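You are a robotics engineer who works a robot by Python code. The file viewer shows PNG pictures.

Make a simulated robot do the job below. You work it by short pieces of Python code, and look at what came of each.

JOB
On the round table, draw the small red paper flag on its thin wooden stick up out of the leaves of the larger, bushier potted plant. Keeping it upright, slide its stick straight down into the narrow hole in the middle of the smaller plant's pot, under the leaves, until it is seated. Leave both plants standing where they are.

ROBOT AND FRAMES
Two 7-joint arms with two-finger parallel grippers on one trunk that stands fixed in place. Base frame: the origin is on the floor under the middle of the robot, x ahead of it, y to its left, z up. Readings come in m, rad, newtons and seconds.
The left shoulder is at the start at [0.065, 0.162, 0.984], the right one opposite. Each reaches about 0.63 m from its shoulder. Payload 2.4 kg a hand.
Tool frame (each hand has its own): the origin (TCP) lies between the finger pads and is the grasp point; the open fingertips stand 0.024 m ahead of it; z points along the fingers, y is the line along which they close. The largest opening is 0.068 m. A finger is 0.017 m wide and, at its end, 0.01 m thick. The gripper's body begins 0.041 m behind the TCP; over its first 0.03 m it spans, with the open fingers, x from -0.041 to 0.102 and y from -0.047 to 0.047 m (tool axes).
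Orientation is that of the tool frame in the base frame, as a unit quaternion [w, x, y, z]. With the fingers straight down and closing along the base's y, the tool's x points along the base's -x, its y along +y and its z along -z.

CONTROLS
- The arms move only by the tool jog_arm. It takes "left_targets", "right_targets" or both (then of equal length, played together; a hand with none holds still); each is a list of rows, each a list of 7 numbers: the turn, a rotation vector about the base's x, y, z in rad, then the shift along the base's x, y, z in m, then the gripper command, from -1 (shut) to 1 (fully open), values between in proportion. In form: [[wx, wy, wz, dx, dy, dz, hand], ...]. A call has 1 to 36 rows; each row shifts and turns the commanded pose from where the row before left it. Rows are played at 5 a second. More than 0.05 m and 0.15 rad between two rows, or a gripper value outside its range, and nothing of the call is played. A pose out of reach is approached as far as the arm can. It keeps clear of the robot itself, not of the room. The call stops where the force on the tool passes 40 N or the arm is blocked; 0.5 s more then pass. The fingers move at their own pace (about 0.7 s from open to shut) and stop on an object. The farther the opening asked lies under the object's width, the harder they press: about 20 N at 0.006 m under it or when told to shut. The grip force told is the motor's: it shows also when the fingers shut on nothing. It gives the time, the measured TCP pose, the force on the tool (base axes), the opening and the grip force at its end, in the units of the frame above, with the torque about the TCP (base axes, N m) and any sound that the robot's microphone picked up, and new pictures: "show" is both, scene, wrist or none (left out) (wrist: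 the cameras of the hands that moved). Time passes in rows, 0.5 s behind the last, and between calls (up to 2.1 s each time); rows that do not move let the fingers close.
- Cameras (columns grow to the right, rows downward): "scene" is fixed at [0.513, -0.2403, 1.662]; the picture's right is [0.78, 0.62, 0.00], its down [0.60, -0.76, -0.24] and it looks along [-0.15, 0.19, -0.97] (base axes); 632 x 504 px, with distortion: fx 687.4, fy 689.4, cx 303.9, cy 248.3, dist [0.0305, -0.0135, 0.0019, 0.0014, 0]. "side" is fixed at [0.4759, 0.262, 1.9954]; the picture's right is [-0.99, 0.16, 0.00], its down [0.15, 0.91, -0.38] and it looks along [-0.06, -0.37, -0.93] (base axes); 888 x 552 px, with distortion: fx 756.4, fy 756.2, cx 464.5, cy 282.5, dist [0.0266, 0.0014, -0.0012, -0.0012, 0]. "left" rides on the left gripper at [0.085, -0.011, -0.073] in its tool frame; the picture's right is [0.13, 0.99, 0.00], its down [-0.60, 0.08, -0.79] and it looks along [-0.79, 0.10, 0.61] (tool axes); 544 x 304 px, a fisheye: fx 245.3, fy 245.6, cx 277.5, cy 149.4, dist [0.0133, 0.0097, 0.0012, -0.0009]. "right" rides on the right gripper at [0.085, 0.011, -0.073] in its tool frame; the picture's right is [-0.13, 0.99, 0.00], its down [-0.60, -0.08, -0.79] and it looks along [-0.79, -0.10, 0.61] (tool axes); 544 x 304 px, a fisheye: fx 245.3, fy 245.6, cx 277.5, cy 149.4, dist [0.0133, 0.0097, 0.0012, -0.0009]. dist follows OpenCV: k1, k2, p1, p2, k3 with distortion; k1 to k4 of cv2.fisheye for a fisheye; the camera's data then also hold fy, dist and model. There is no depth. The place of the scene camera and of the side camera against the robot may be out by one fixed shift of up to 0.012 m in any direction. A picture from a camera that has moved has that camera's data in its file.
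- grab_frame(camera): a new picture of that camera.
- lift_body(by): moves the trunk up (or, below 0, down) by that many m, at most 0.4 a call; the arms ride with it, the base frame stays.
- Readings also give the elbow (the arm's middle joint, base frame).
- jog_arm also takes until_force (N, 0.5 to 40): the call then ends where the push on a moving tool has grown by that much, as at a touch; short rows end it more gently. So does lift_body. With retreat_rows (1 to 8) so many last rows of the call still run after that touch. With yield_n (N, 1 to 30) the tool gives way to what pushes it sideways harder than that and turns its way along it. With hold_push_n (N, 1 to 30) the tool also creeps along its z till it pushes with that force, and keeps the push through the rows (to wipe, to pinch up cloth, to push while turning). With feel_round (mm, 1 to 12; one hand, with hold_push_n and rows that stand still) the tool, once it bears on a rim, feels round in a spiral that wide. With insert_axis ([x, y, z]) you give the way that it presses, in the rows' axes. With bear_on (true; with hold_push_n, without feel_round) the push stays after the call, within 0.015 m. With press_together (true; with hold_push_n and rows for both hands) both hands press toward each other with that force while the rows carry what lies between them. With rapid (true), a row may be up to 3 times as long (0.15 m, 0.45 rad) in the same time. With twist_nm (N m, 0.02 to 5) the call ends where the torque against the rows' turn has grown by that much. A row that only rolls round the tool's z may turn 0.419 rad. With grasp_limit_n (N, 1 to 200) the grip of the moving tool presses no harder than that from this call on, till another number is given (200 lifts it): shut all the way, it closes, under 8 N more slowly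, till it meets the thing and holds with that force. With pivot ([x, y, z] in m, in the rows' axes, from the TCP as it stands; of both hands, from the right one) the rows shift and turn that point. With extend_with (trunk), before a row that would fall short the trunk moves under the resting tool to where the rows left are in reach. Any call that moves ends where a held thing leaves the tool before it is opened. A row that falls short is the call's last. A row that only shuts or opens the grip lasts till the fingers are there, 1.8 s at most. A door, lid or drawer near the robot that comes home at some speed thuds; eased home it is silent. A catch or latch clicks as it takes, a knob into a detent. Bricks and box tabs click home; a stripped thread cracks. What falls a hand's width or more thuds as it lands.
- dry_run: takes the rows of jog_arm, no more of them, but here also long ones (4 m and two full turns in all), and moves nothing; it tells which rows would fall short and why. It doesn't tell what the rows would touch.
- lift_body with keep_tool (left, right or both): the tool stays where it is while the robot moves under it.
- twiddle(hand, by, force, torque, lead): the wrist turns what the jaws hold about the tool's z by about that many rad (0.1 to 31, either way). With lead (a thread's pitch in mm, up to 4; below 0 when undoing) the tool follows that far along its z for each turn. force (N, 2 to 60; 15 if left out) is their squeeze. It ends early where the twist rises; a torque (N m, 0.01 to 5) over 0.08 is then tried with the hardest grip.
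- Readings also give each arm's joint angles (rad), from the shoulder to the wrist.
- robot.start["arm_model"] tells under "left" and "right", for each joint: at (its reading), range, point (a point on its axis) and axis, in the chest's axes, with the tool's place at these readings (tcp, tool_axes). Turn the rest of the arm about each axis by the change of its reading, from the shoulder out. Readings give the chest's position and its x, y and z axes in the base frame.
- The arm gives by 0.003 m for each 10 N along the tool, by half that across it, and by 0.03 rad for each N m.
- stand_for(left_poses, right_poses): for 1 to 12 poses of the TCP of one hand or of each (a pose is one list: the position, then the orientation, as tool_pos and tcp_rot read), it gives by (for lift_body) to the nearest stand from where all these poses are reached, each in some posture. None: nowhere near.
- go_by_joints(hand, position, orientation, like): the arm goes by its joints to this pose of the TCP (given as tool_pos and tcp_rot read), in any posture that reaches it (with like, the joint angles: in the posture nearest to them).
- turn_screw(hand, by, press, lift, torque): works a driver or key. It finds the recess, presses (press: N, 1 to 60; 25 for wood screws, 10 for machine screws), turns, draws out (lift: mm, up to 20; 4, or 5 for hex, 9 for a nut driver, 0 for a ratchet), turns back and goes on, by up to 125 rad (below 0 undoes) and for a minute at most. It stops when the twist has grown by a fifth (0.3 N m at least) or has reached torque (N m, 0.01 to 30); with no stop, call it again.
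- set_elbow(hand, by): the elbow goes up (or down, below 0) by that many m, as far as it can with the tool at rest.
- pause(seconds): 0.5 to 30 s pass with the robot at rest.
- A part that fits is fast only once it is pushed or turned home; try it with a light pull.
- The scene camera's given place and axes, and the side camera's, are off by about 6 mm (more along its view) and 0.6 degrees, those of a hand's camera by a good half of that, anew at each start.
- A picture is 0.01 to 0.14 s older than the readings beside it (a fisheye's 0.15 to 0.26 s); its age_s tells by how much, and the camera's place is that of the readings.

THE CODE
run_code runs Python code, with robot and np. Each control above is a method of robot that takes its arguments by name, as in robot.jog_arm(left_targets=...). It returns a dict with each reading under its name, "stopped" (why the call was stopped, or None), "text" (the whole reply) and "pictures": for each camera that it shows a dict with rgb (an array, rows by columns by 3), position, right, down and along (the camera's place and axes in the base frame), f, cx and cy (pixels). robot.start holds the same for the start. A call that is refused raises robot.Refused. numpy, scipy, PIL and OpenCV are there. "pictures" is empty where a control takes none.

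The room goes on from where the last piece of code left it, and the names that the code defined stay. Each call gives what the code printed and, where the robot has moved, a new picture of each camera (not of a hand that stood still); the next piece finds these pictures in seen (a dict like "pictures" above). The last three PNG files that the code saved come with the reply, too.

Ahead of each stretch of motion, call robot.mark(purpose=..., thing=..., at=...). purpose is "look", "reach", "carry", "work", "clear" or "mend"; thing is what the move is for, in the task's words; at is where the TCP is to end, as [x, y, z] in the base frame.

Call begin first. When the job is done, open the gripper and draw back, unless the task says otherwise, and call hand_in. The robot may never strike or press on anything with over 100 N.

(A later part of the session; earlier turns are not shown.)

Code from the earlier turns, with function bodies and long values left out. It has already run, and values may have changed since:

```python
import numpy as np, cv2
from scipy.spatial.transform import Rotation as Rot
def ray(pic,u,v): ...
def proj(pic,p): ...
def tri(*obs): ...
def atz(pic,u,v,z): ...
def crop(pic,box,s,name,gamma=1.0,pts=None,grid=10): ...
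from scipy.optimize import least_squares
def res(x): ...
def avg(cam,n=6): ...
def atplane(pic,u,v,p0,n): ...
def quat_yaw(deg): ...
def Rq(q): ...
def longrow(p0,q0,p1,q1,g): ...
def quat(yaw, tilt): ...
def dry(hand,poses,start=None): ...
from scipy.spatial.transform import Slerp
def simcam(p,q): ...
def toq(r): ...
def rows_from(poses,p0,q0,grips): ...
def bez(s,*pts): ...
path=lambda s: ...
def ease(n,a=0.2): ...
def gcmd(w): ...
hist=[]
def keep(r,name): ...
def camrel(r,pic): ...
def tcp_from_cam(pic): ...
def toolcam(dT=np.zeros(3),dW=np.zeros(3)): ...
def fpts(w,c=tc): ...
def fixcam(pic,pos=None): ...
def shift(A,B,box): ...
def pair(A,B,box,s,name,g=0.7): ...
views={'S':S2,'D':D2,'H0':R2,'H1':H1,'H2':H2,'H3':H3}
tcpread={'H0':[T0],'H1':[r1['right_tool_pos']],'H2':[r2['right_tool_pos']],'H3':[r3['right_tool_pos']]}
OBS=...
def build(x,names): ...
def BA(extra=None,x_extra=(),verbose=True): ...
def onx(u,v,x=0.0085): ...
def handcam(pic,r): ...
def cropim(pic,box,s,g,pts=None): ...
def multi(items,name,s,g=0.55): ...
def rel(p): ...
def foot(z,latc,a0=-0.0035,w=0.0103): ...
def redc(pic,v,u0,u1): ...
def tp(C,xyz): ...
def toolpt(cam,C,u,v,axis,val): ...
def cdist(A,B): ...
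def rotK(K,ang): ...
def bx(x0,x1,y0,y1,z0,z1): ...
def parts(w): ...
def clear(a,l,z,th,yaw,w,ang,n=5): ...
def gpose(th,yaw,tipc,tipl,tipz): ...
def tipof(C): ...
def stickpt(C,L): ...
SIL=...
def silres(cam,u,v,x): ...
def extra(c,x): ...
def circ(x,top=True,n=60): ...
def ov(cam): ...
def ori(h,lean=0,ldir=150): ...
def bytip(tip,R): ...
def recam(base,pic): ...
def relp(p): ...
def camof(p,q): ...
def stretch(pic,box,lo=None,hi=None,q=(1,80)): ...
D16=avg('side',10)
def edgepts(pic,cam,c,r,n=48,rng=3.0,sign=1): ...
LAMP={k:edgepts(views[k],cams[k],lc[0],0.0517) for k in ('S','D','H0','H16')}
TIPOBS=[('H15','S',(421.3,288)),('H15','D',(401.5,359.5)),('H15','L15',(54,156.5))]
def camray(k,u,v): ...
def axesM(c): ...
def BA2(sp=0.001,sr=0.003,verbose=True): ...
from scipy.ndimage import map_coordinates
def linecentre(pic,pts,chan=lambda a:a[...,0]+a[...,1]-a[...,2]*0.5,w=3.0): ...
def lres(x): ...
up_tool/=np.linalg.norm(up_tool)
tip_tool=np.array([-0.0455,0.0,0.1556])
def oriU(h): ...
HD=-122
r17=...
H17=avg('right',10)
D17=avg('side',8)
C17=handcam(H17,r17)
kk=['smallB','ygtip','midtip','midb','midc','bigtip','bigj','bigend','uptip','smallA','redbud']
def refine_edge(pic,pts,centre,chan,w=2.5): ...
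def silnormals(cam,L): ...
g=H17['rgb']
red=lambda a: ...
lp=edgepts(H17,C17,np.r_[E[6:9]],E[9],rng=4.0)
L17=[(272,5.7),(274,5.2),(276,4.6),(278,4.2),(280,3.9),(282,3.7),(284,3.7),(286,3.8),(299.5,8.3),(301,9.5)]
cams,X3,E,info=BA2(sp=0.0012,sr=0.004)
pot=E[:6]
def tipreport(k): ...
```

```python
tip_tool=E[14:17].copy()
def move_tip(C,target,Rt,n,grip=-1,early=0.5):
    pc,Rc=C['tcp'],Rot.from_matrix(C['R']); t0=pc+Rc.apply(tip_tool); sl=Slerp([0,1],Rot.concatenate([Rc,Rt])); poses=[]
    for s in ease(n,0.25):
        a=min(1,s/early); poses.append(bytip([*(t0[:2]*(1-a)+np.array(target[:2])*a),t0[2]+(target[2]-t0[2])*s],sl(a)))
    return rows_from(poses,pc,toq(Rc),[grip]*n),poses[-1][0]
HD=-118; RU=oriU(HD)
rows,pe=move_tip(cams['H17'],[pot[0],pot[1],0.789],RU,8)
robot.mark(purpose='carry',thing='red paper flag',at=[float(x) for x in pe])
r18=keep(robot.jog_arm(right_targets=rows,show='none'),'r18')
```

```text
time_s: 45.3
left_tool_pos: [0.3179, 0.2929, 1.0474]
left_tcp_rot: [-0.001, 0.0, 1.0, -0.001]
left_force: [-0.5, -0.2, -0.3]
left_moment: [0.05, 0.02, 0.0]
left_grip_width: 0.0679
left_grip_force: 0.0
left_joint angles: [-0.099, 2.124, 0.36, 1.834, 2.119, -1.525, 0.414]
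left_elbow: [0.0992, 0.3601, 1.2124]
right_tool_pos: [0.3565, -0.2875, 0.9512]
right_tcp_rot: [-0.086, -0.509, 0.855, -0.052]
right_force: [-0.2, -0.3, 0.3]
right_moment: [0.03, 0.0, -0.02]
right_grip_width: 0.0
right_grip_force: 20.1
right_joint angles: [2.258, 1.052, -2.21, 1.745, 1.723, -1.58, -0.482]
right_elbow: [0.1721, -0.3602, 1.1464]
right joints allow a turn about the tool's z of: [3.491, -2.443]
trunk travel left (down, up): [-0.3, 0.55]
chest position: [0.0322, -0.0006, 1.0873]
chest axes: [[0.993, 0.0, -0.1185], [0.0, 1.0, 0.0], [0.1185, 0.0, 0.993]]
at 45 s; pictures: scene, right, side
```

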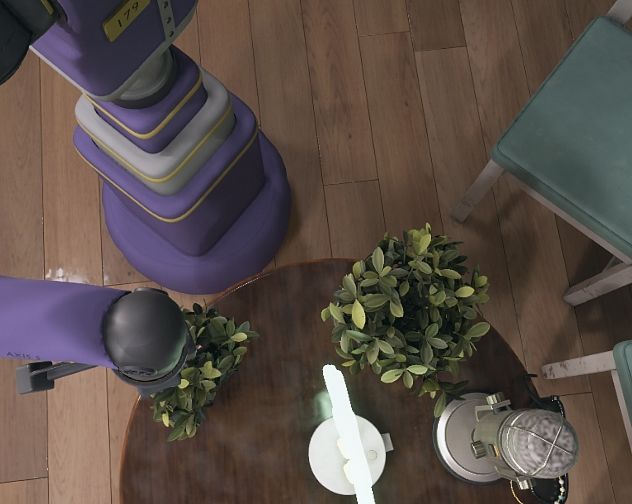

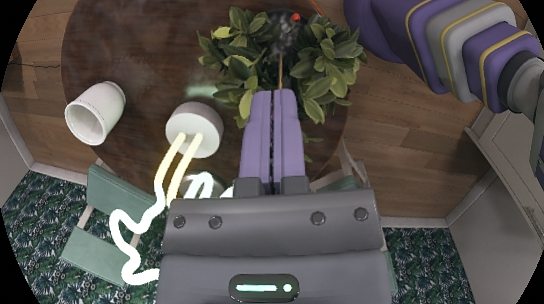

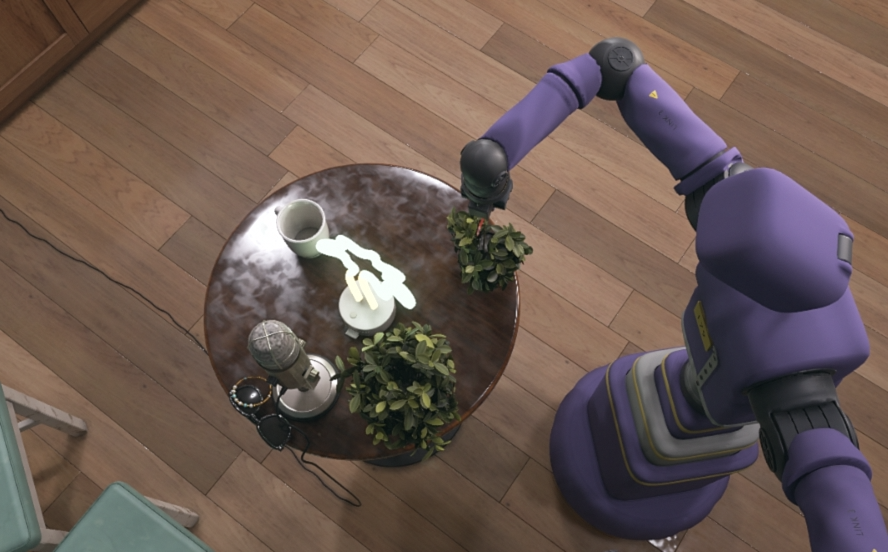

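```python
H18=avg('right',10); D18=avg('side',10); S18=avg('scene',6)
C18=handcam(H18,r18); print(C18['tcp']+C18['R']@tip_tool, C18['R']@up_tool)
kk=['smallB','ygtip','bigtip','bigj','bigend','uptip','redbud','greytip','st1','st2','st3','st5','yleaf','thin','fartip']
multi([(H18,(185,0,385,140),[proj(C18,X3[k]) for k in kk]+[proj(C18,p) for p in circ(pot,n=24)])],'a.png',7.5,0.55)
multi([(H18,(255,5,315,80))],'b.png',16,0.5)
multi([(D18,(455,200,510,265),[proj(cams['D'],C18['tcp']+C18['R']@tip_tool)]),(D16,(455,200,510,265))],'c.png',14,0.55)
print({k:proj(C18,X3[k]).round(1).tolist() for k in kk})
```

```text
[ 0.3626 -0.278   0.7894] [ 0.0007 -0.0005  1.    ]
{'smallB': [243.6, 106.0], 'ygtip': [251.9, 76.7], 'bigtip': [342.4, 99.0], 'bigj': [330.0, 76.4], 'bigend': [303.5, 98.1], 'uptip': [209.6, 96.9], 'redbud': [294.4, 15.6], 'greytip': [287.6, 74.5], 'st1': [282.8, 26.5], 'st2': [277.7, 35.5], 'st3': [287.0, 44.4], 'st5': [288.0, 37.8], 'yleaf': [219.1, 32.3], 'thin': [350.4, 104.3], 'fartip': [193.5, 30.7]}
at 45 s; pictures: a.png, b.png, c.png
```

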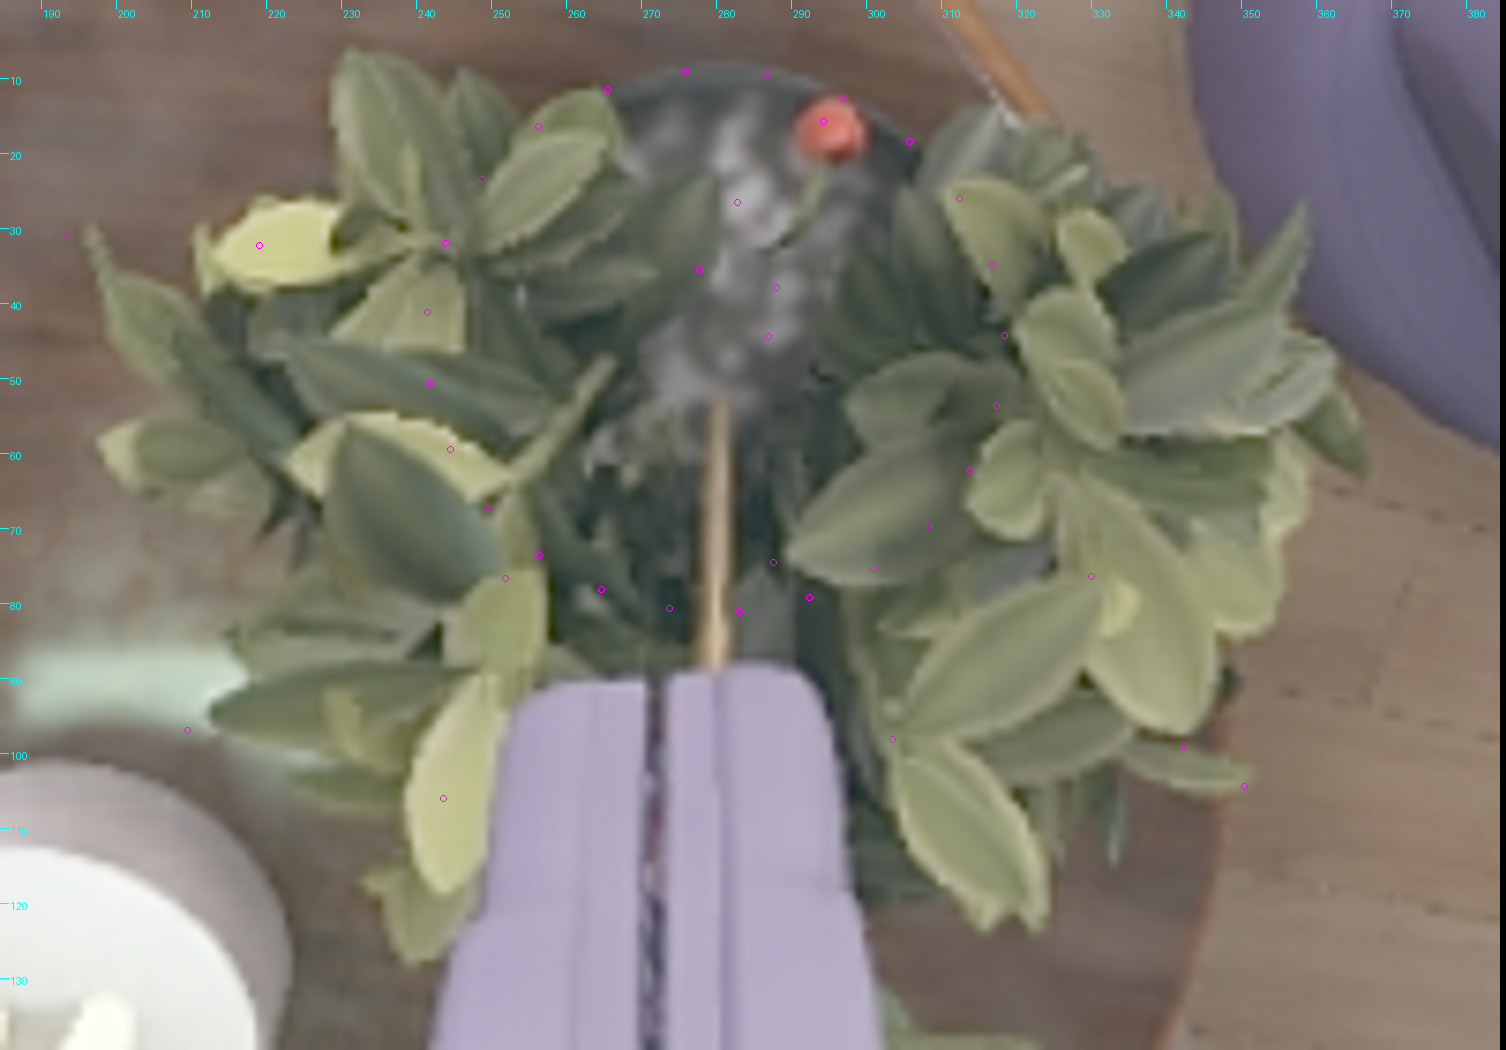

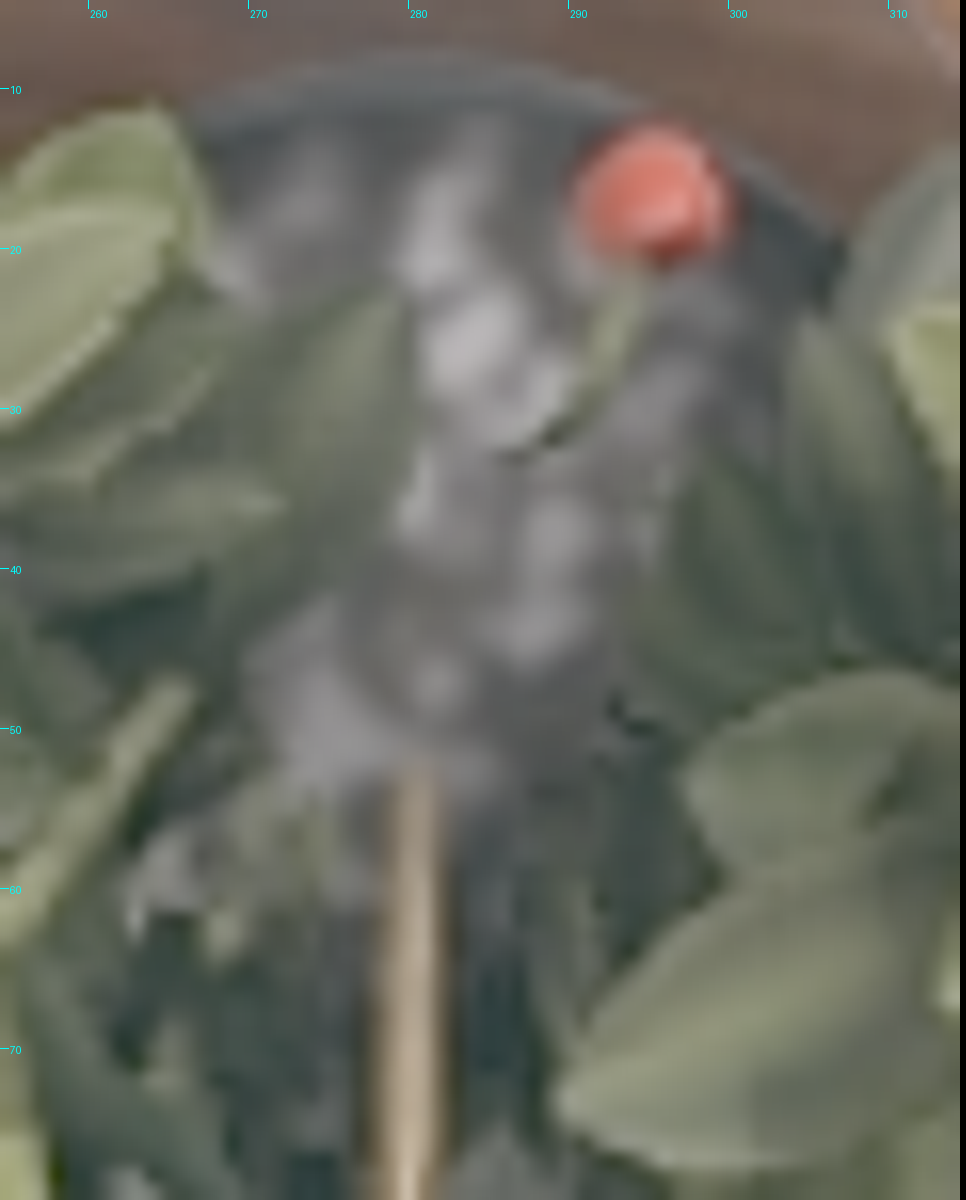

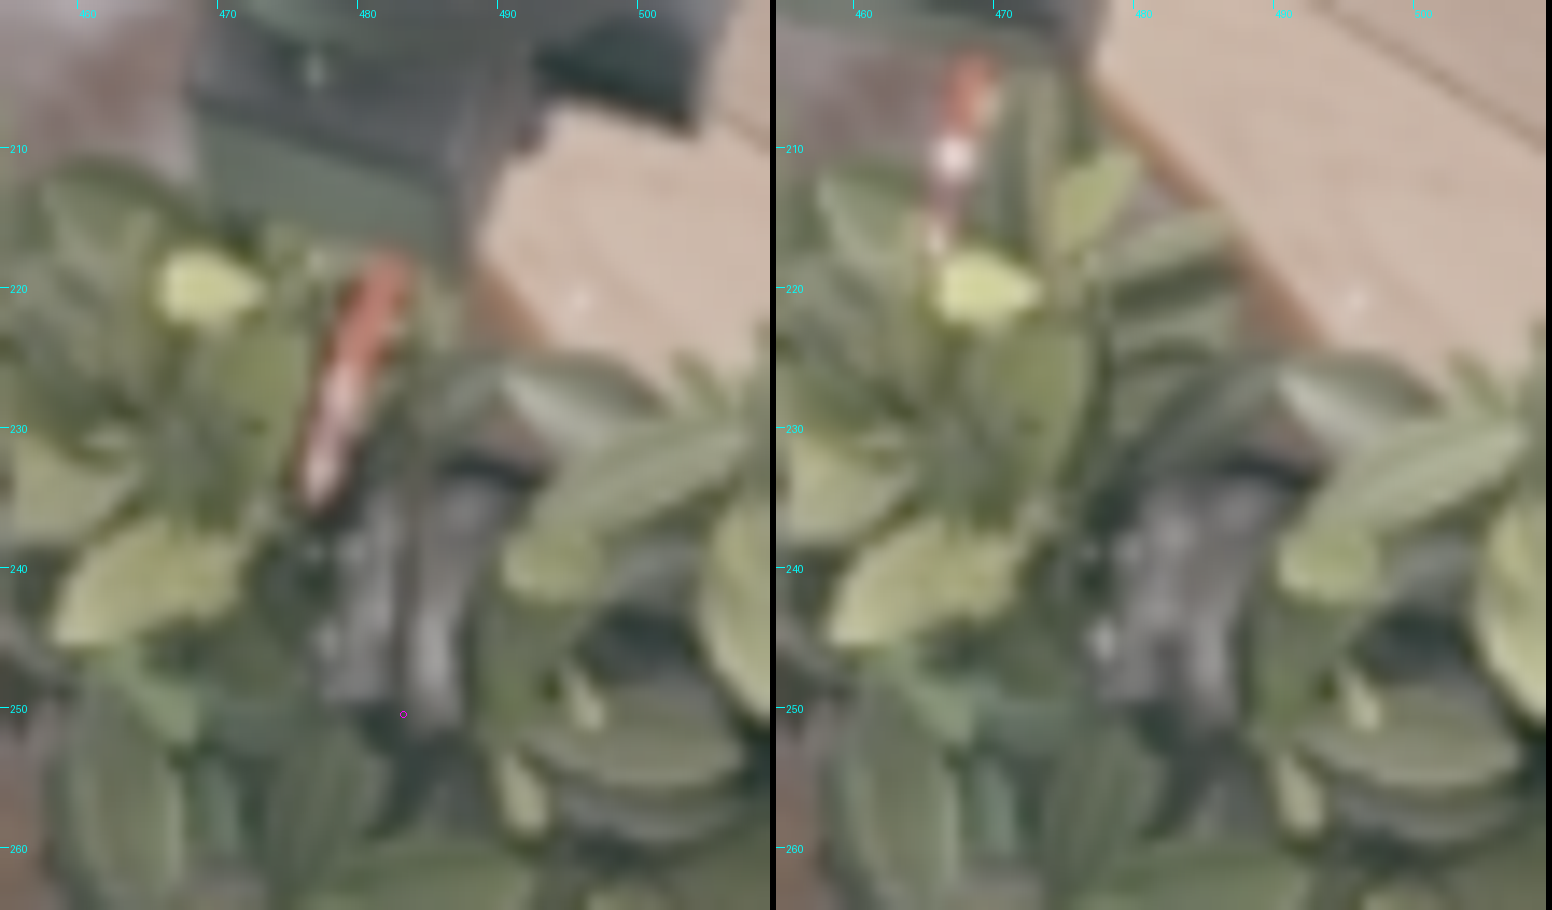

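```python
views['H18']=H18; tcpread['H18']=[r18['right_tool_pos']]
for k,uv in dict(redbud=(295,16.7),st1=(283.7,26),st2=(280,35.5),st3=(288,43.5),st5=(289.3,37.5),greytip=(289,73.3),bigtip=(342,97),bigend=(303.7,97),uptip=(212.3,94.5),yleaf=(221.5,32.3),thin=(351.5,103),fartip=(195.7,29.7)).items(): OBS[k]['H18']=uv
OBS['st2'].pop('S')
OBS['st4']=dict(H18=(281.7,47),H17=(283.5,36),H16=(288.5,18))
L18=[(268,10.6),(271,9.4),(274,8.5),(277,8),(280,7.7),(283,7.7),(286,8),(289,8.6),(291.5,9.4),(302,14.6),(304,16.3),(305.7,18)]
SIL['H18']=refine_edge(H18,L18,silnormals(C18,L18),lambda a:a[...,0]-a[...,2],2.5); print(np.array(SIL['H18']).tolist())
lp=edgepts(H18,C18,np.r_[E[6:9]],E[9],rng=3.0); LAMP['H18']=[p for p in lp if not(p[0]<178 and p[1]<118)]
cams,X3,E,info=BA2(sp=0.0012,sr=0.004); pot=E[:6]
tipreport('H18')
for k in ('st1','st2','st3','st4','st5','greytip','ygtip','redbud'): print(k,relp(X3[k]))
for k in ('H17','H18','S','D','H0'): print(k,np.round([silres(cams[k],u,v,pot) for u,v in SIL[k]],1))
C=cams['H18']; print('centre in H18',[proj(C,[*pot[:2],z]).round(1) for z in (0.77,0.776,0.789)],'tip',proj(C,C['tcp']+C['R']@E[14:17]))
print('stick in D',[proj(cams['D'],C['tcp']+C['R']@(E[14:17]+up_tool*l)).round(1) for l in (0,0.02,0.04)], linecentre(D18,[(483.5,238),(483.3,243),(483.1,247)],chan=lambda a:-a[...,2]))
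```

```text
[[267.98, 10.52], [271.12, 9.95], [274.16, 9.2], [277.07, 8.48], [280.01, 8.18], [282.96, 8.1], [285.89, 8.48], [288.83, 9.11], [291.37, 9.84], [302.19, 14.3], [303.92, 16.41], [305.73, 17.96]]
t 17.1 {'prior': 0.84, 'pts': 0.61, 'fing': 0.41, 'pot': 0.79, 'lamp': 0.29, 'big': 0.62, 'tip': 0.53, 'misc': 0.72}
S [ -2.9   7.6 -17.   -3.4  -1.2   2.9]
D [ 7.2 -0.4 -3.5 -1.8  1.9  3.8]
mountR [ 0.5  1.2 -0.4 -2.4 -1.3 -2.2]
mountL [-1.2  1.1 -0.5  3.   2.3 -0.5]
H0 [-0.3  0.8 -0.3 -0.8 -0.5  1.7]
H1 [ 0.6  0.5 -0.2  1.6 -1.1  1. ]
H2 [ -0.7  -0.    1.2  -1.2   3.3 -24.6]
H3 [ 0. -0. -0.  0. -0. -0.]
H5 [ 0.8 -0.2  0.2  0.1 -2.   1.8]
H7 [-0.6  0.7 -0.3  1.4  0.  -2.3]
H13 [ 0.9 -0.5 -0.6 -1.  -0.6  1.9]
H15 [-0.3 -0.2 -0.2 -1.2 -0.6  0.5]
H16 [ 0.4 -0.   0.5  2.6  0.   1.5]
H17 [-1.  -0.9 -1.7 -1.5  1.9  0.5]
H18 [ 0.3 -0.4  2.1 -1.1 -1.1 -0.5]
pot [ 0.3627 -0.2795  0.696   0.0318  0.7753  0.0424] [0.0008 0.0009 0.0018 0.0004 0.0018 0.0003]
lamp [ 0.5798 -0.2346  0.731   0.0489] big [ 0.5239 -0.0584  0.0313  0.0444] [0.0016 0.0013 0.001  0.0023]
tip [-0.0451 -0.0001  0.156 ] [0.0009 0.0005 0.0015]
[('j2', 'D', 1.6), ('itip', 'D', 1.6), ('ktip', 'D', 1.9), ('redbud', 'H0', 1.7), ('Aside', 'D', 2.9), ('Aside2', 'S', 1.5), ('T1', 'D', 1.3), ('thin', 'H16', 1.3)]
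H18 tip [ 0.3632 -0.2786  0.7914] rel (along,lat,over rim) mm [-1.0288  0.0712 16.1814] sd [0.5817 0.4898 1.8319] up [-0.0004  0.0006  1.    ]
st1 xyz [ 0.3469 -0.2962  0.773 ] r 0.023 hdg -133
st2 xyz [ 0.3557 -0.2911  0.7789] r 0.014 hdg -121
st3 xyz [ 0.3543 -0.2777  0.7764] r 0.009 hdg 168
st4 xyz [ 0.3624 -0.278   0.7746] r 0.002 hdg 98
st5 xyz [ 0.3495 -0.2824  0.7742] r 0.013 hdg -168
greytip xyz [ 0.3518 -0.2826  0.8733] r 0.011 hdg -164
ygtip xyz [ 0.3665 -0.3023  0.8943] r 0.023 hdg -80
redbud xyz [ 0.3295 -0.3015  0.7909] r 0.040 hdg -147
H17 [-0.1 -0.1 -0.1  0.1  0.2  0.2  0.1  0.1  0.3 -0.1]
H18 [ 0.2 -0.1 -0.1 -0.  -0.1  0.   0.   0.1  0.2  0.5 -0.2 -0.4]
S [ 0.5 -0.6]
D [-0.4 -0.3]
H0 [ 0.6 -0.2 -0.3 -0.3]
centre in H18 [array([280.8,  44.9]), array([280.8,  46.4]), array([280.6,  49.9])] tip [280.6678  51.5111]
stick in D [array([482.9, 249.6]), array([483.2, 244.7]), array([483.5, 239.7])] [(np.float64(483.9477282824322), np.float64(238.01989903477477)), (np.float64(483.4677327556842), np.float64(243.00745478914152)), (np.float64(482.8890022093629), np.float64(246.99062232041612))]
at 45 s; pictures: none, as the robot has not moved
```

```python
e1=np.array([np.cos(np.radians(HD)),np.sin(np.radians(HD)),0]); e2=np.array([-e1[1],e1[0],0])
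c=0.001*e1
rows=[[0,0,0,c[0],c[1],-0.003,-1],[0,0,0,0,0,-0.004,-1],[0,0,0,0,0,-0.003,-1]]+[[0,0,0,0,0,-0.0015,-1]]*10+[[0,0,0,0,0,-0.002,-1]]*3
robot.mark(purpose='work',thing='red paper flag',at=[float(x) for x in cams['H18']['tcp']+c+[0,0,-0.031]])
r19=keep(robot.jog_arm(right_targets=rows,until_force=2.5,show='none'),'r19')
H19=avg('right',6); C19=handcam(H19,r19); print(C19['tcp']+C19['R']@tip_tool)
multi([(H18,(255,5,315,100)),(H19,(255,5,315,100))],'a.png',12,0.5)
```

```text
time_s: 47.4
left_tool_pos: [0.3178, 0.293, 1.0473]
left_tcp_rot: [-0.001, 0.0, 1.0, -0.001]
left_force: [-0.7, -0.2, 0.0]
left_moment: [0.0, 0.01, 0.0]
left_grip_width: 0.0679
left_grip_force: 0.0
left_joint angles: [-0.112, 2.121, 0.354, 1.841, 2.11, -1.511, 0.417]
left_elbow: [0.1021, 0.3594, 1.2124]
right_tool_pos: [0.3561, -0.2908, 0.9388]
right_tcp_rot: [-0.087, -0.509, 0.855, -0.052]
right_force: [-0.7, -0.1, 1.3]
right_moment: [0.02, -0.04, -0.01]
right_grip_width: 0.0
right_grip_force: 19.8
right_joint angles: [2.107, 1.086, -2.08, 1.747, 1.646, -1.588, -0.469]
right_elbow: [0.1725, -0.3639, 1.1336]
right joints allow a turn about the tool's z of: [3.491, -2.443]
trunk travel left (down, up): [-0.305, 0.544]
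chest position: [0.0311, 0.0008, 1.0921]
chest axes: [[0.9933, 0.0, -0.1155], [0.0, 1.0, -0.0001], [0.1155, 0.0001, 0.9933]]
stopped in row 8 (right hand): the force on the tool changed by as much as was asked; the commanded pose now lies on the row's line, as far along as the tool got
[ 0.3633 -0.2797  0.7759]
at 47 s; pictures: scene, right, side, a.png
```

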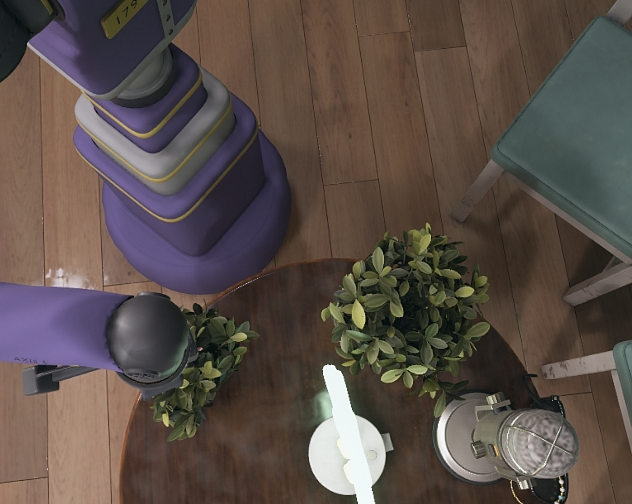

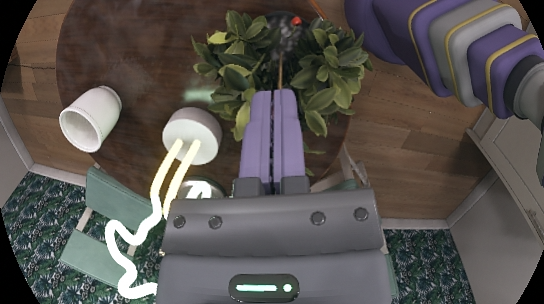

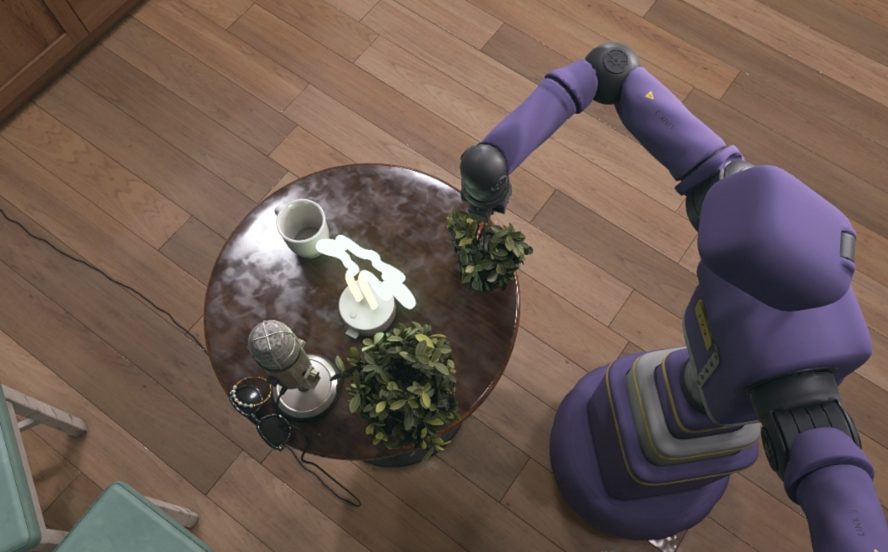

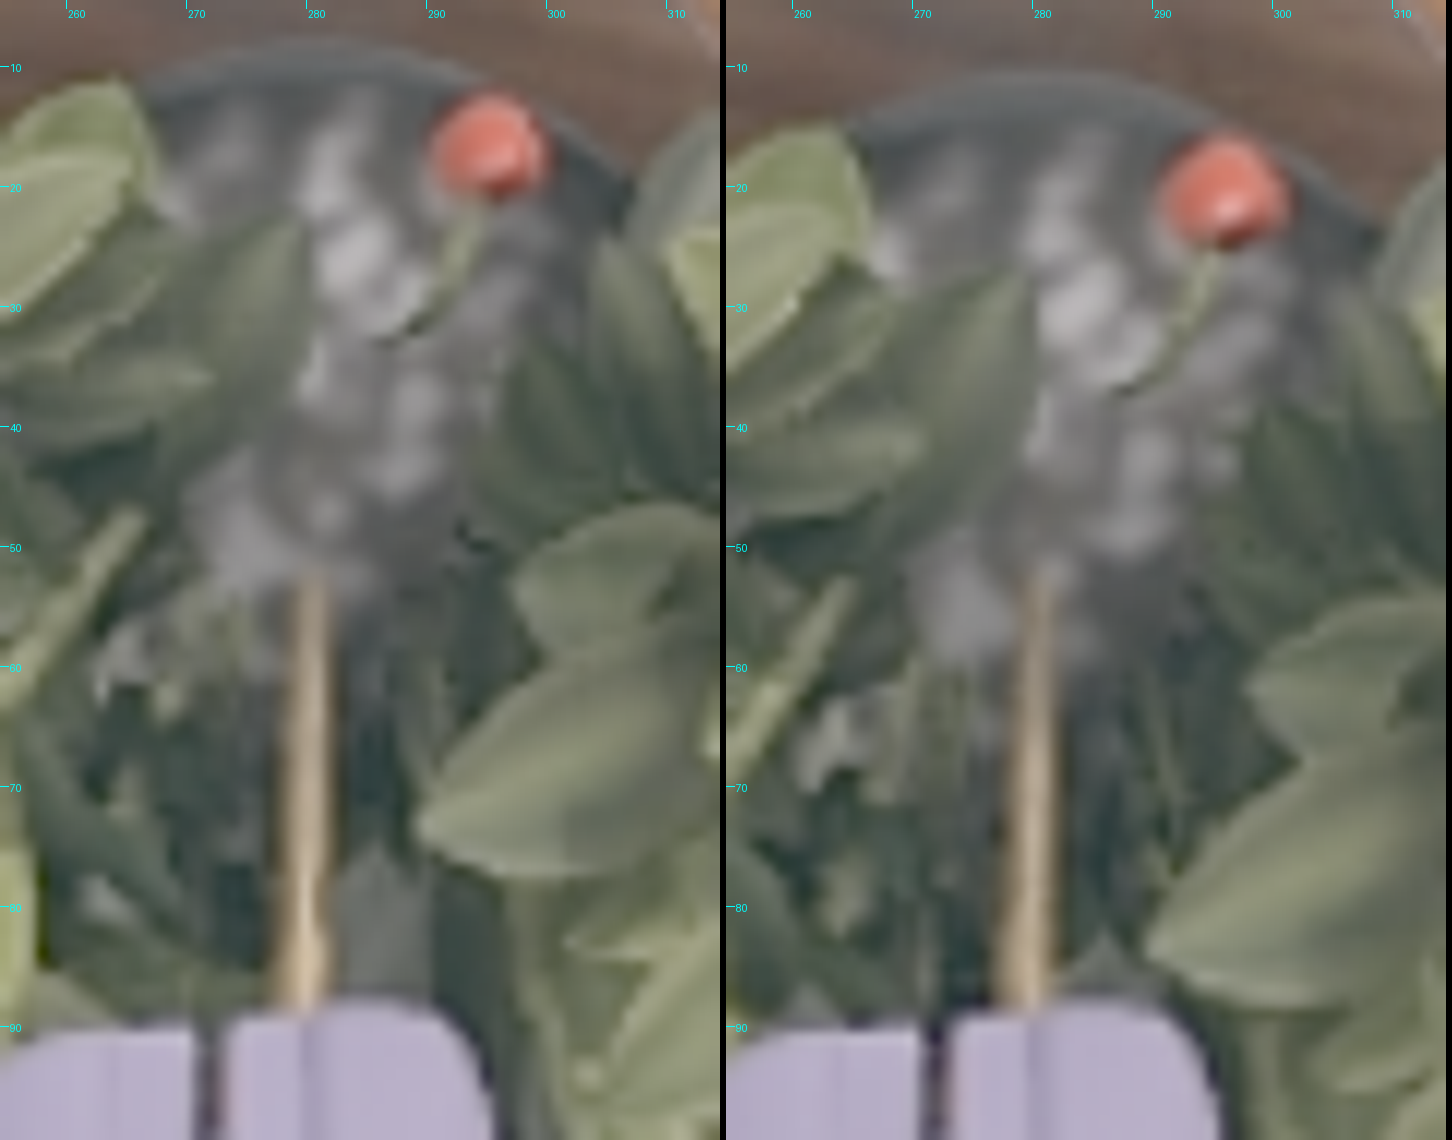

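```python
def meanft(n=6):
    A=[]
    for i in range(n):
        r=robot.pause(seconds=0.5); A.append(r['right_force']+r['right_moment'])
    return np.mean(A,0),r
ft,r=meanft(); print(ft,r['right_tool_pos'])
H19=avg('right',10)
# camera pose of a later close view relative to H18, from tracked points on the small plant
def gray(p): return cv2.cvtColor(p['rgb'].astype(np.float32),cv2.COLOR_RGB2GRAY)
def track(A,B,uv,guess,scale=1.0,h=6):
    a,b=gray(A),gray(B); ys,xs=np.mgrid[-h:h+1,-h:h+1]; t=map_coordinates(a,[uv[1]+ys/scale,uv[0]+xs/scale],order=3,mode='nearest'); t=t-t.mean(); t/=np.linalg.norm(t)
    bs=__import__('scipy.ndimage').ndimage.spline_filter(b.astype(float),3)
    def f(p):
        w=map_coordinates(bs,[p[1]+ys,p[0]+xs],order=3,prefilter=False,mode='nearest'); w=w-w.mean(); return (w/np.linalg.norm(w)-t).ravel()
    best=min(((np.sum(f(np.array(guess)+[dx,dy])**2),dx,dy) for dx in range(-3,4) for dy in range(-3,4)))
    s=least_squares(f,np.array(guess)+best[1:]); return s.x,1-s.cost
REFK=['redbud','st1','st3','st5','greytip','bigtip','bigend','uptip','yleaf','thin','fartip']
def locate(pic,r,ref=None,verbose=True):
    Cr=ref or cams['H18']; C=handcam(pic,r); obs=[]
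    for k in REFK:
        u0=proj(Cr,X3[k]); g=proj(C,X3[k]); sc=np.linalg.norm(Cr['position']-X3[k])/np.linalg.norm(C['position']-X3[k])
        if not(8<g[1]<185) or (240<g[0]<302 and g[1]>80): continue
        p,c=track(Cr,pic,u0,g,sc)
        if c>0.85: obs.append((k,p))
    def mkc(x):
        c=dict(C); Rm=Rot.from_rotvec(x[3:]).as_matrix(); t=cams['tool']; R=Rm@C['R']; p=C['tcp']+x[:3]
        c['position']=p+R@t['position']; c['tcp']=p; c['R']=R
        for a in ('right','down','along'): c[a]=R@t[a]
        return c
    s=least_squares(lambda x:np.r_[np.concatenate([(proj(mkc(x),X3[k])-p)/0.25 for k,p in obs]),x[:3]/0.002,x[3:]/0.003],np.zeros(6),x_scale=0.001,loss='soft_l1')
    c=mkc(s.x); t=c['tcp']+c['R']@tip_tool; d=t-np.r_[pot[:2],0]
    if verbose: print('n',len(obs),'rms px %.2f'%(np.sqrt(np.mean(s.fun[:-6]**2))*0.25),'tip along %.2f lat %.2f z %.1f'%(d@e1*1000,d@e2*1000,t[2]*1000),'up',c['R']@up_tool)
    return c,np.array([d@e1,d@e2,t[2]])
C19,t19=locate(H19,r)
b=(262,25,302,70)
multi([(stretch(H18,b,q=(2,99)),b),(stretch(H19,b,q=(2,99)),b)],'a.png',20,1)
```

```text
[ 0.0667  0.2     1.2667  0.015  -0.0033 -0.0017] [0.3561, -0.2908, 0.9388]
n 6 rms px 0.12 tip along -0.06 lat 0.18 z 775.6 up [-0.0001 -0.0016  1.    ]
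at 50 s; pictures: scene, side, a.png
```

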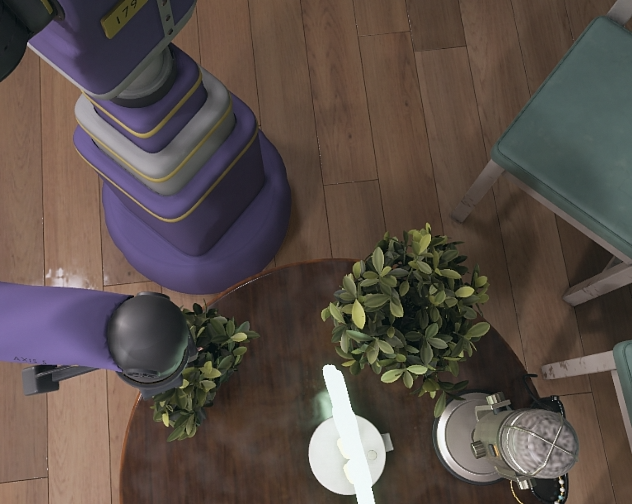

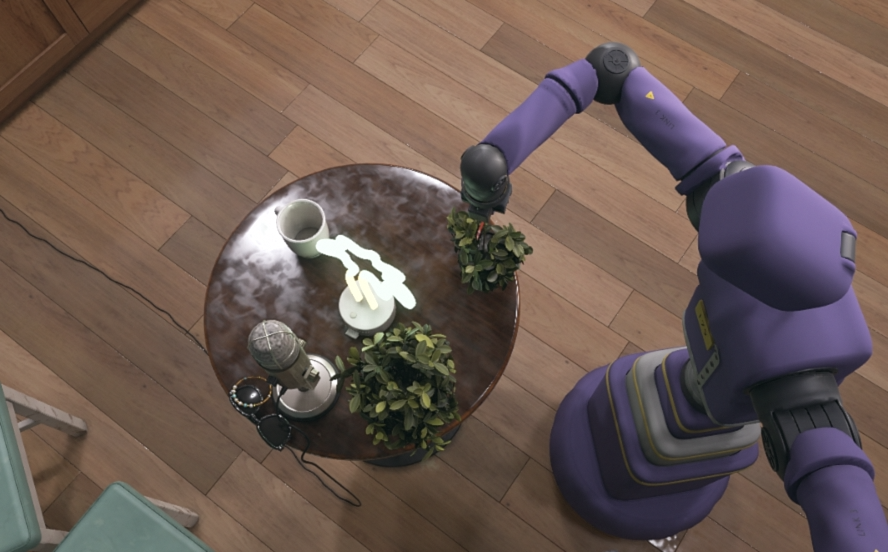

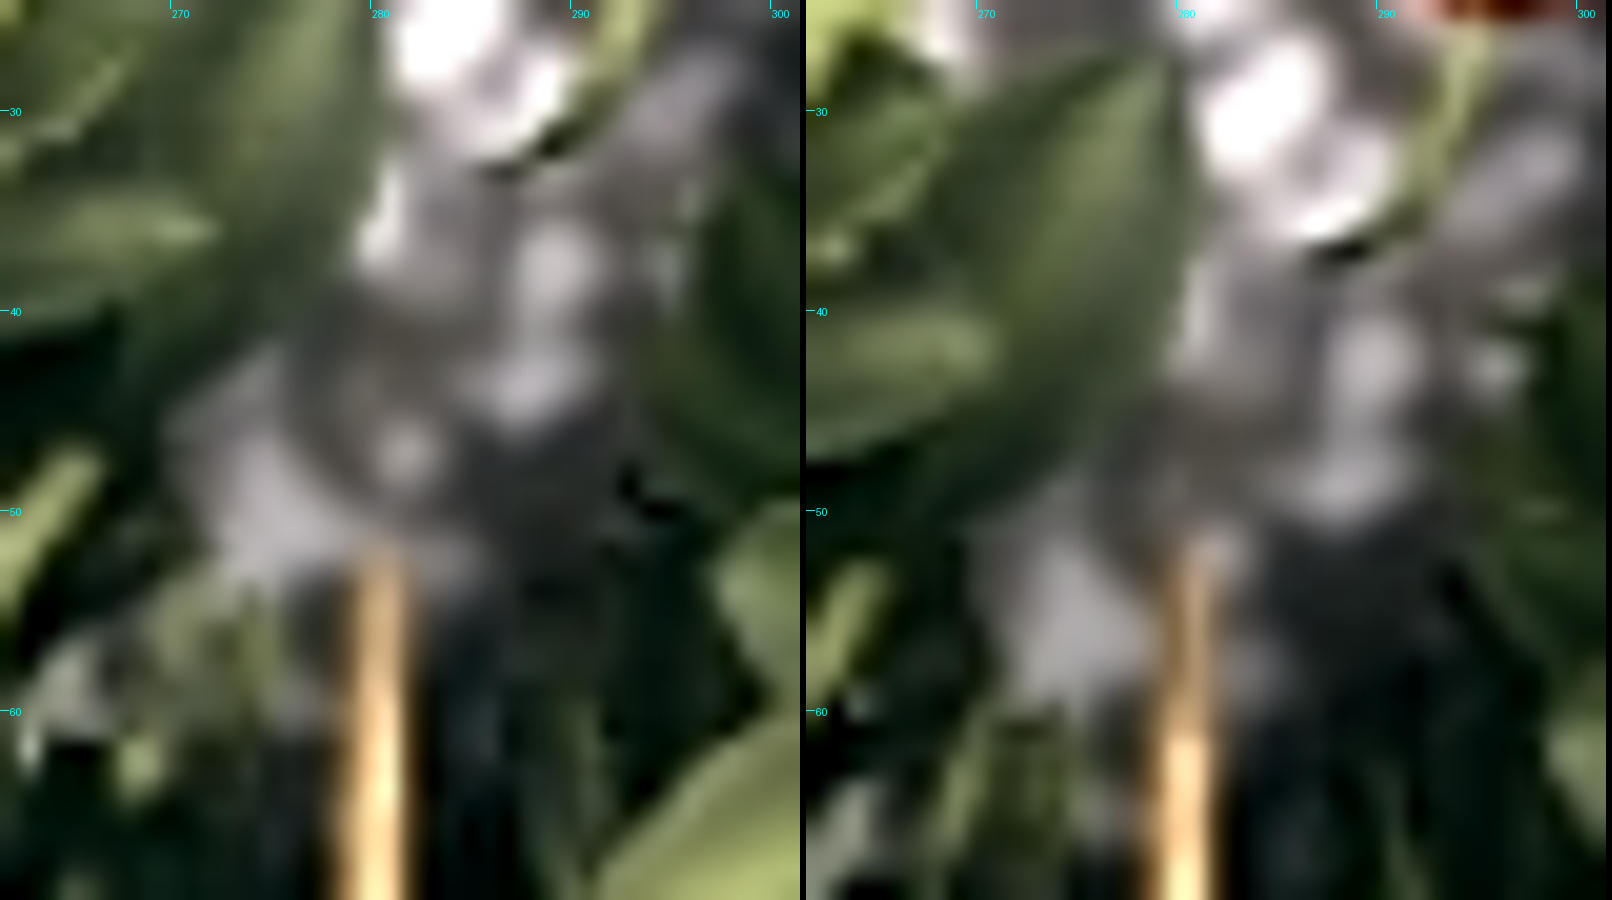

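```python
def spiral(th0,th1,pitch,step):
    th=np.linspace(th0,th1,2000); r=pitch*th/(2*np.pi); xy=np.stack([r*np.cos(th),r*np.sin(th)],1)
    s=np.r_[0,np.cumsum(np.linalg.norm(np.diff(xy,axis=0),axis=1))]; n=int(np.ceil(s[-1]/step)); si=np.linspace(0,s[-1],n+1)
    return np.stack([np.interp(si,s,xy[:,0]),np.interp(si,s,xy[:,1])],1)
def srows(pts): return [[0,0,0,*(d[0]*e1+d[1]*e2),-1] for d in np.diff(pts,axis=0)]
pts=spiral(0,4*np.pi,0.0009,0.0007); rows=srows(pts); print(len(rows),pts[-1])
robot.mark(purpose='work',thing='red paper flag',at=[float(x) for x in C19['tcp']+[0,0,-0.005]])
r20=robot.jog_arm(right_targets=rows,hold_push_n=1.2,insert_axis=[0,0,-1],show='none'); hist.append(('r20',r20))
print('\n'.join(l for l in r20['text'].split('\n') if not l.startswith('left')))
H20=avg('right',6); C20,t20=locate(H20,r20)
multi([(H19,(255,5,315,100)),(H20,(255,5,315,100))],'a.png',12,0.5)
```

```text
17 [ 0.0018 -0.    ]
time_s: 54.1
right_tool_pos: [0.3556, -0.2914, 0.9324]
right_tcp_rot: [-0.085, -0.508, 0.855, -0.051]
right_force: [-0.1, -0.1, 0.1]
right_moment: [0.08, -0.03, 0.0]
right_grip_width: 0.0
right_grip_force: 19.8
right_joint angles: [2.094, 1.096, -2.082, 1.754, 1.635, -1.574, -0.468]
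right_elbow: [0.1713, -0.365, 1.1307]
right joints allow a turn about the tool's z of: [3.491, -2.443]
trunk travel left (down, up): [-0.305, 0.544]
chest position: [0.0313, 0.0009, 1.0921]
chest axes: [[0.9933, 0.0, -0.1157], [0.0, 1.0, -0.0002], [0.1157, 0.0002, 0.9933]]
n 6 rms px 2.70 tip along 2.66 lat -0.85 z 777.5 up [-0.0004  0.0044  1.    ]
at 54 s; pictures: scene, right, side, a.png
```

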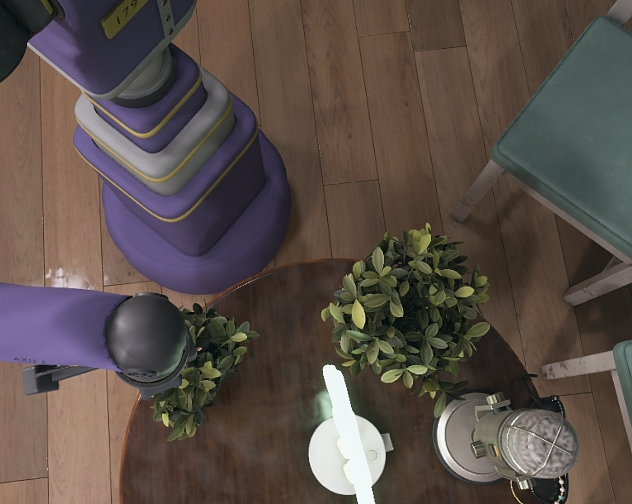

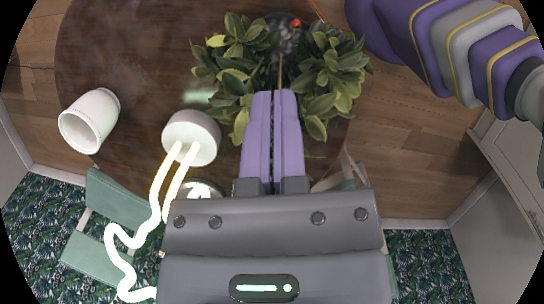

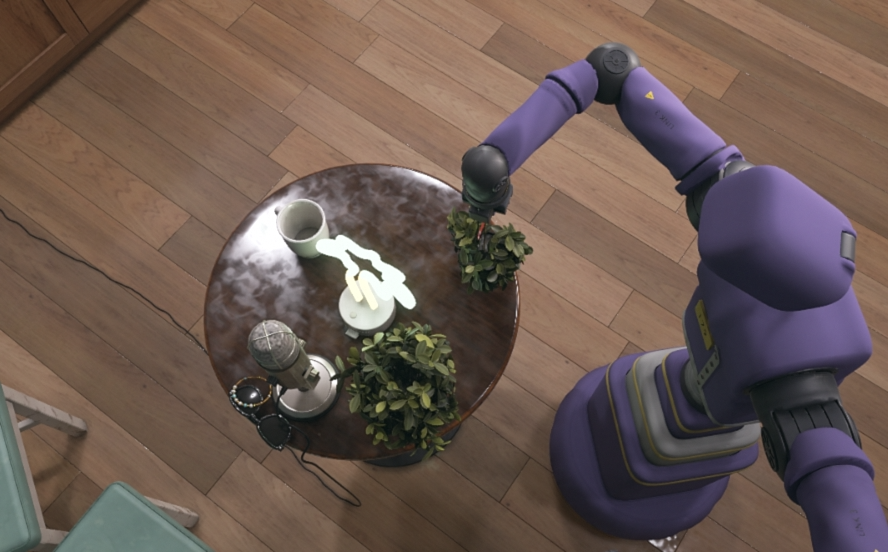

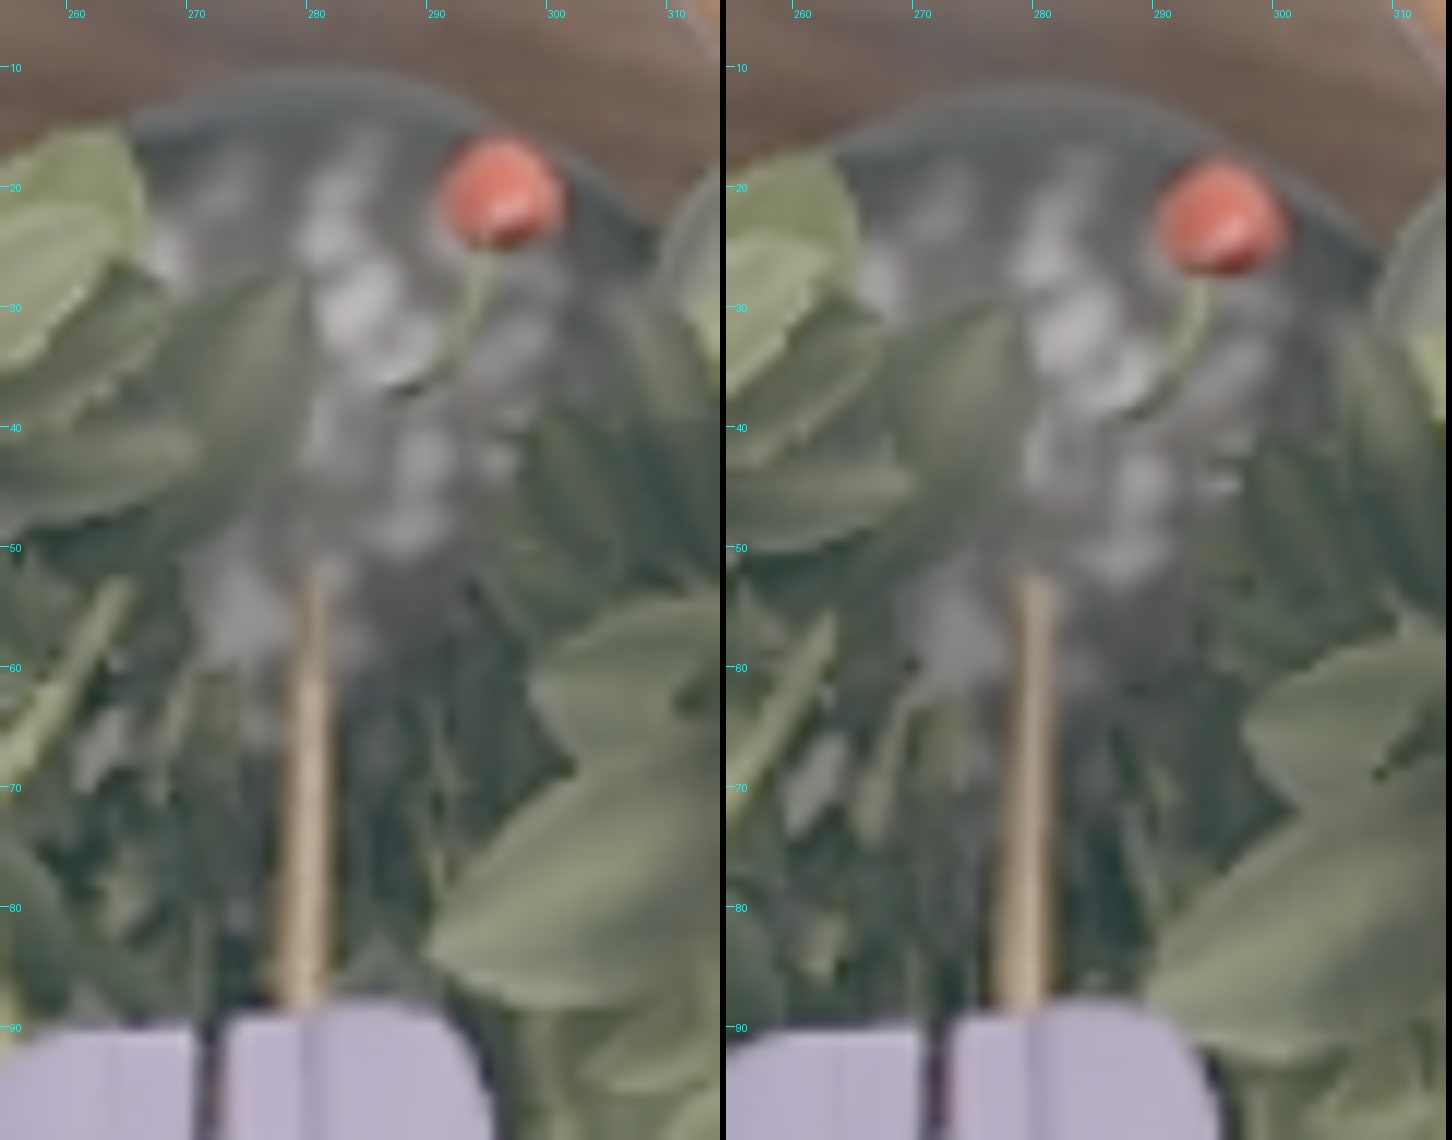

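```python
ft,r=meanft(5); print(ft,r['right_tool_pos'],tcp_from_cam(H20)[0],tcp_from_cam(H19)[0])
H20=avg('right',8)
def locate(pic,r,ref,verbose=True):
    C=handcam(pic,r); obs=[]
    for k in REFK:
        u0=proj(ref,X3[k]); g=proj(C,X3[k]); sc=np.linalg.norm(ref['position']-X3[k])/np.linalg.norm(C['position']-X3[k])
        if not(8<g[1]<185) or (240<g[0]<302 and g[1]>78): continue
        p,c=track(ref,pic,u0,g,sc)
        if c>0.8: obs.append((k,p))
    def mkc(x):
        c=dict(C); Rm=Rot.from_rotvec(x[3:]).as_matrix(); t=cams['tool']; R=Rm@C['R']; p=C['tcp']+x[:3]
        c['position']=p+R@t['position']; c['tcp']=p; c['R']=R
        for a in ('right','down','along'): c[a]=R@t[a]
        return c
    s=least_squares(lambda x:np.r_[np.concatenate([(proj(mkc(x),X3[k])-p)/0.3 for k,p in obs]),x[:3]/0.0015,x[3:]/0.002],np.zeros(6),x_scale=0.001,loss='cauchy')
    c=mkc(s.x); t=c['tcp']+c['R']@tip_tool; d=t-np.r_[pot[:2],0]
    if verbose: print([(k,float(np.linalg.norm(proj(c,X3[k])-p).round(1))) for k,p in obs]); print('tip along %.2f lat %.2f z %.1f'%(d@e1*1000,d@e2*1000,t[2]*1000),'up',c['R']@up_tool)
    return c,np.array([d@e1,d@e2,t[2]])
C19,t19=locate(H19,r19,cams['H18']); C20,t20=locate(H20,r,C19)
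def lateral(ft,C):
    # sideways force on the stick from the torque about the TCP
    rv=C['R']@tip_tool; M=ft[3:]-np.cross([rv[0],rv[1],0],[0,0,ft[2]]); F=np.array([M[1]/rv[2],-M[0]/rv[2],0]); return F@e1,F@e2
print('side force along, lat',lateral(ft,C20))
print(linecentre(H20,[(280.5,56),(280.3,62),(280,70),(279.7,86)],chan=lambda a:a[...,0]*2-a[...,2]*1.5,w=4))
```

```text
[ 0.24   0.14  -0.06   0.066 -0.05  -0.004] [0.3557, -0.2915, 0.9324] [ 0.3561 -0.2899  0.9318] [ 0.3575 -0.2908  0.9367]
[('redbud', 0.2), ('st1', 0.1), ('st3', 0.1), ('st5', 0.3), ('bigtip', 0.1), ('bigend', 0.1), ('yleaf', 0.2), ('fartip', 0.6)]
tip along 0.01 lat 0.24 z 775.8 up [-0.0009 -0.0017  1.    ]
[('redbud', 0.2), ('st1', 0.2), ('st3', 0.2), ('st5', 0.1), ('bigtip', 0.4), ('bigend', 0.1), ('uptip', 5.6), ('yleaf', 0.1), ('fartip', 0.8)]
tip along 0.87 lat -0.08 z 770.6 up [-0.0017 -0.0034  1.    ]
side force along, lat (np.float64(-0.5099341487256029), np.float64(0.08141454724243938))
[(np.float64(280.80384477730377), np.float64(56.00810252739477)), (np.float64(280.50671459914713), np.float64(62.00551238931059)), (np.float64(280.22111899051856), np.float64(70.00589650641383)), (np.float64(279.70775354986813), np.float64(86.00020676132982))]
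at 57 s; pictures: scene, side
```

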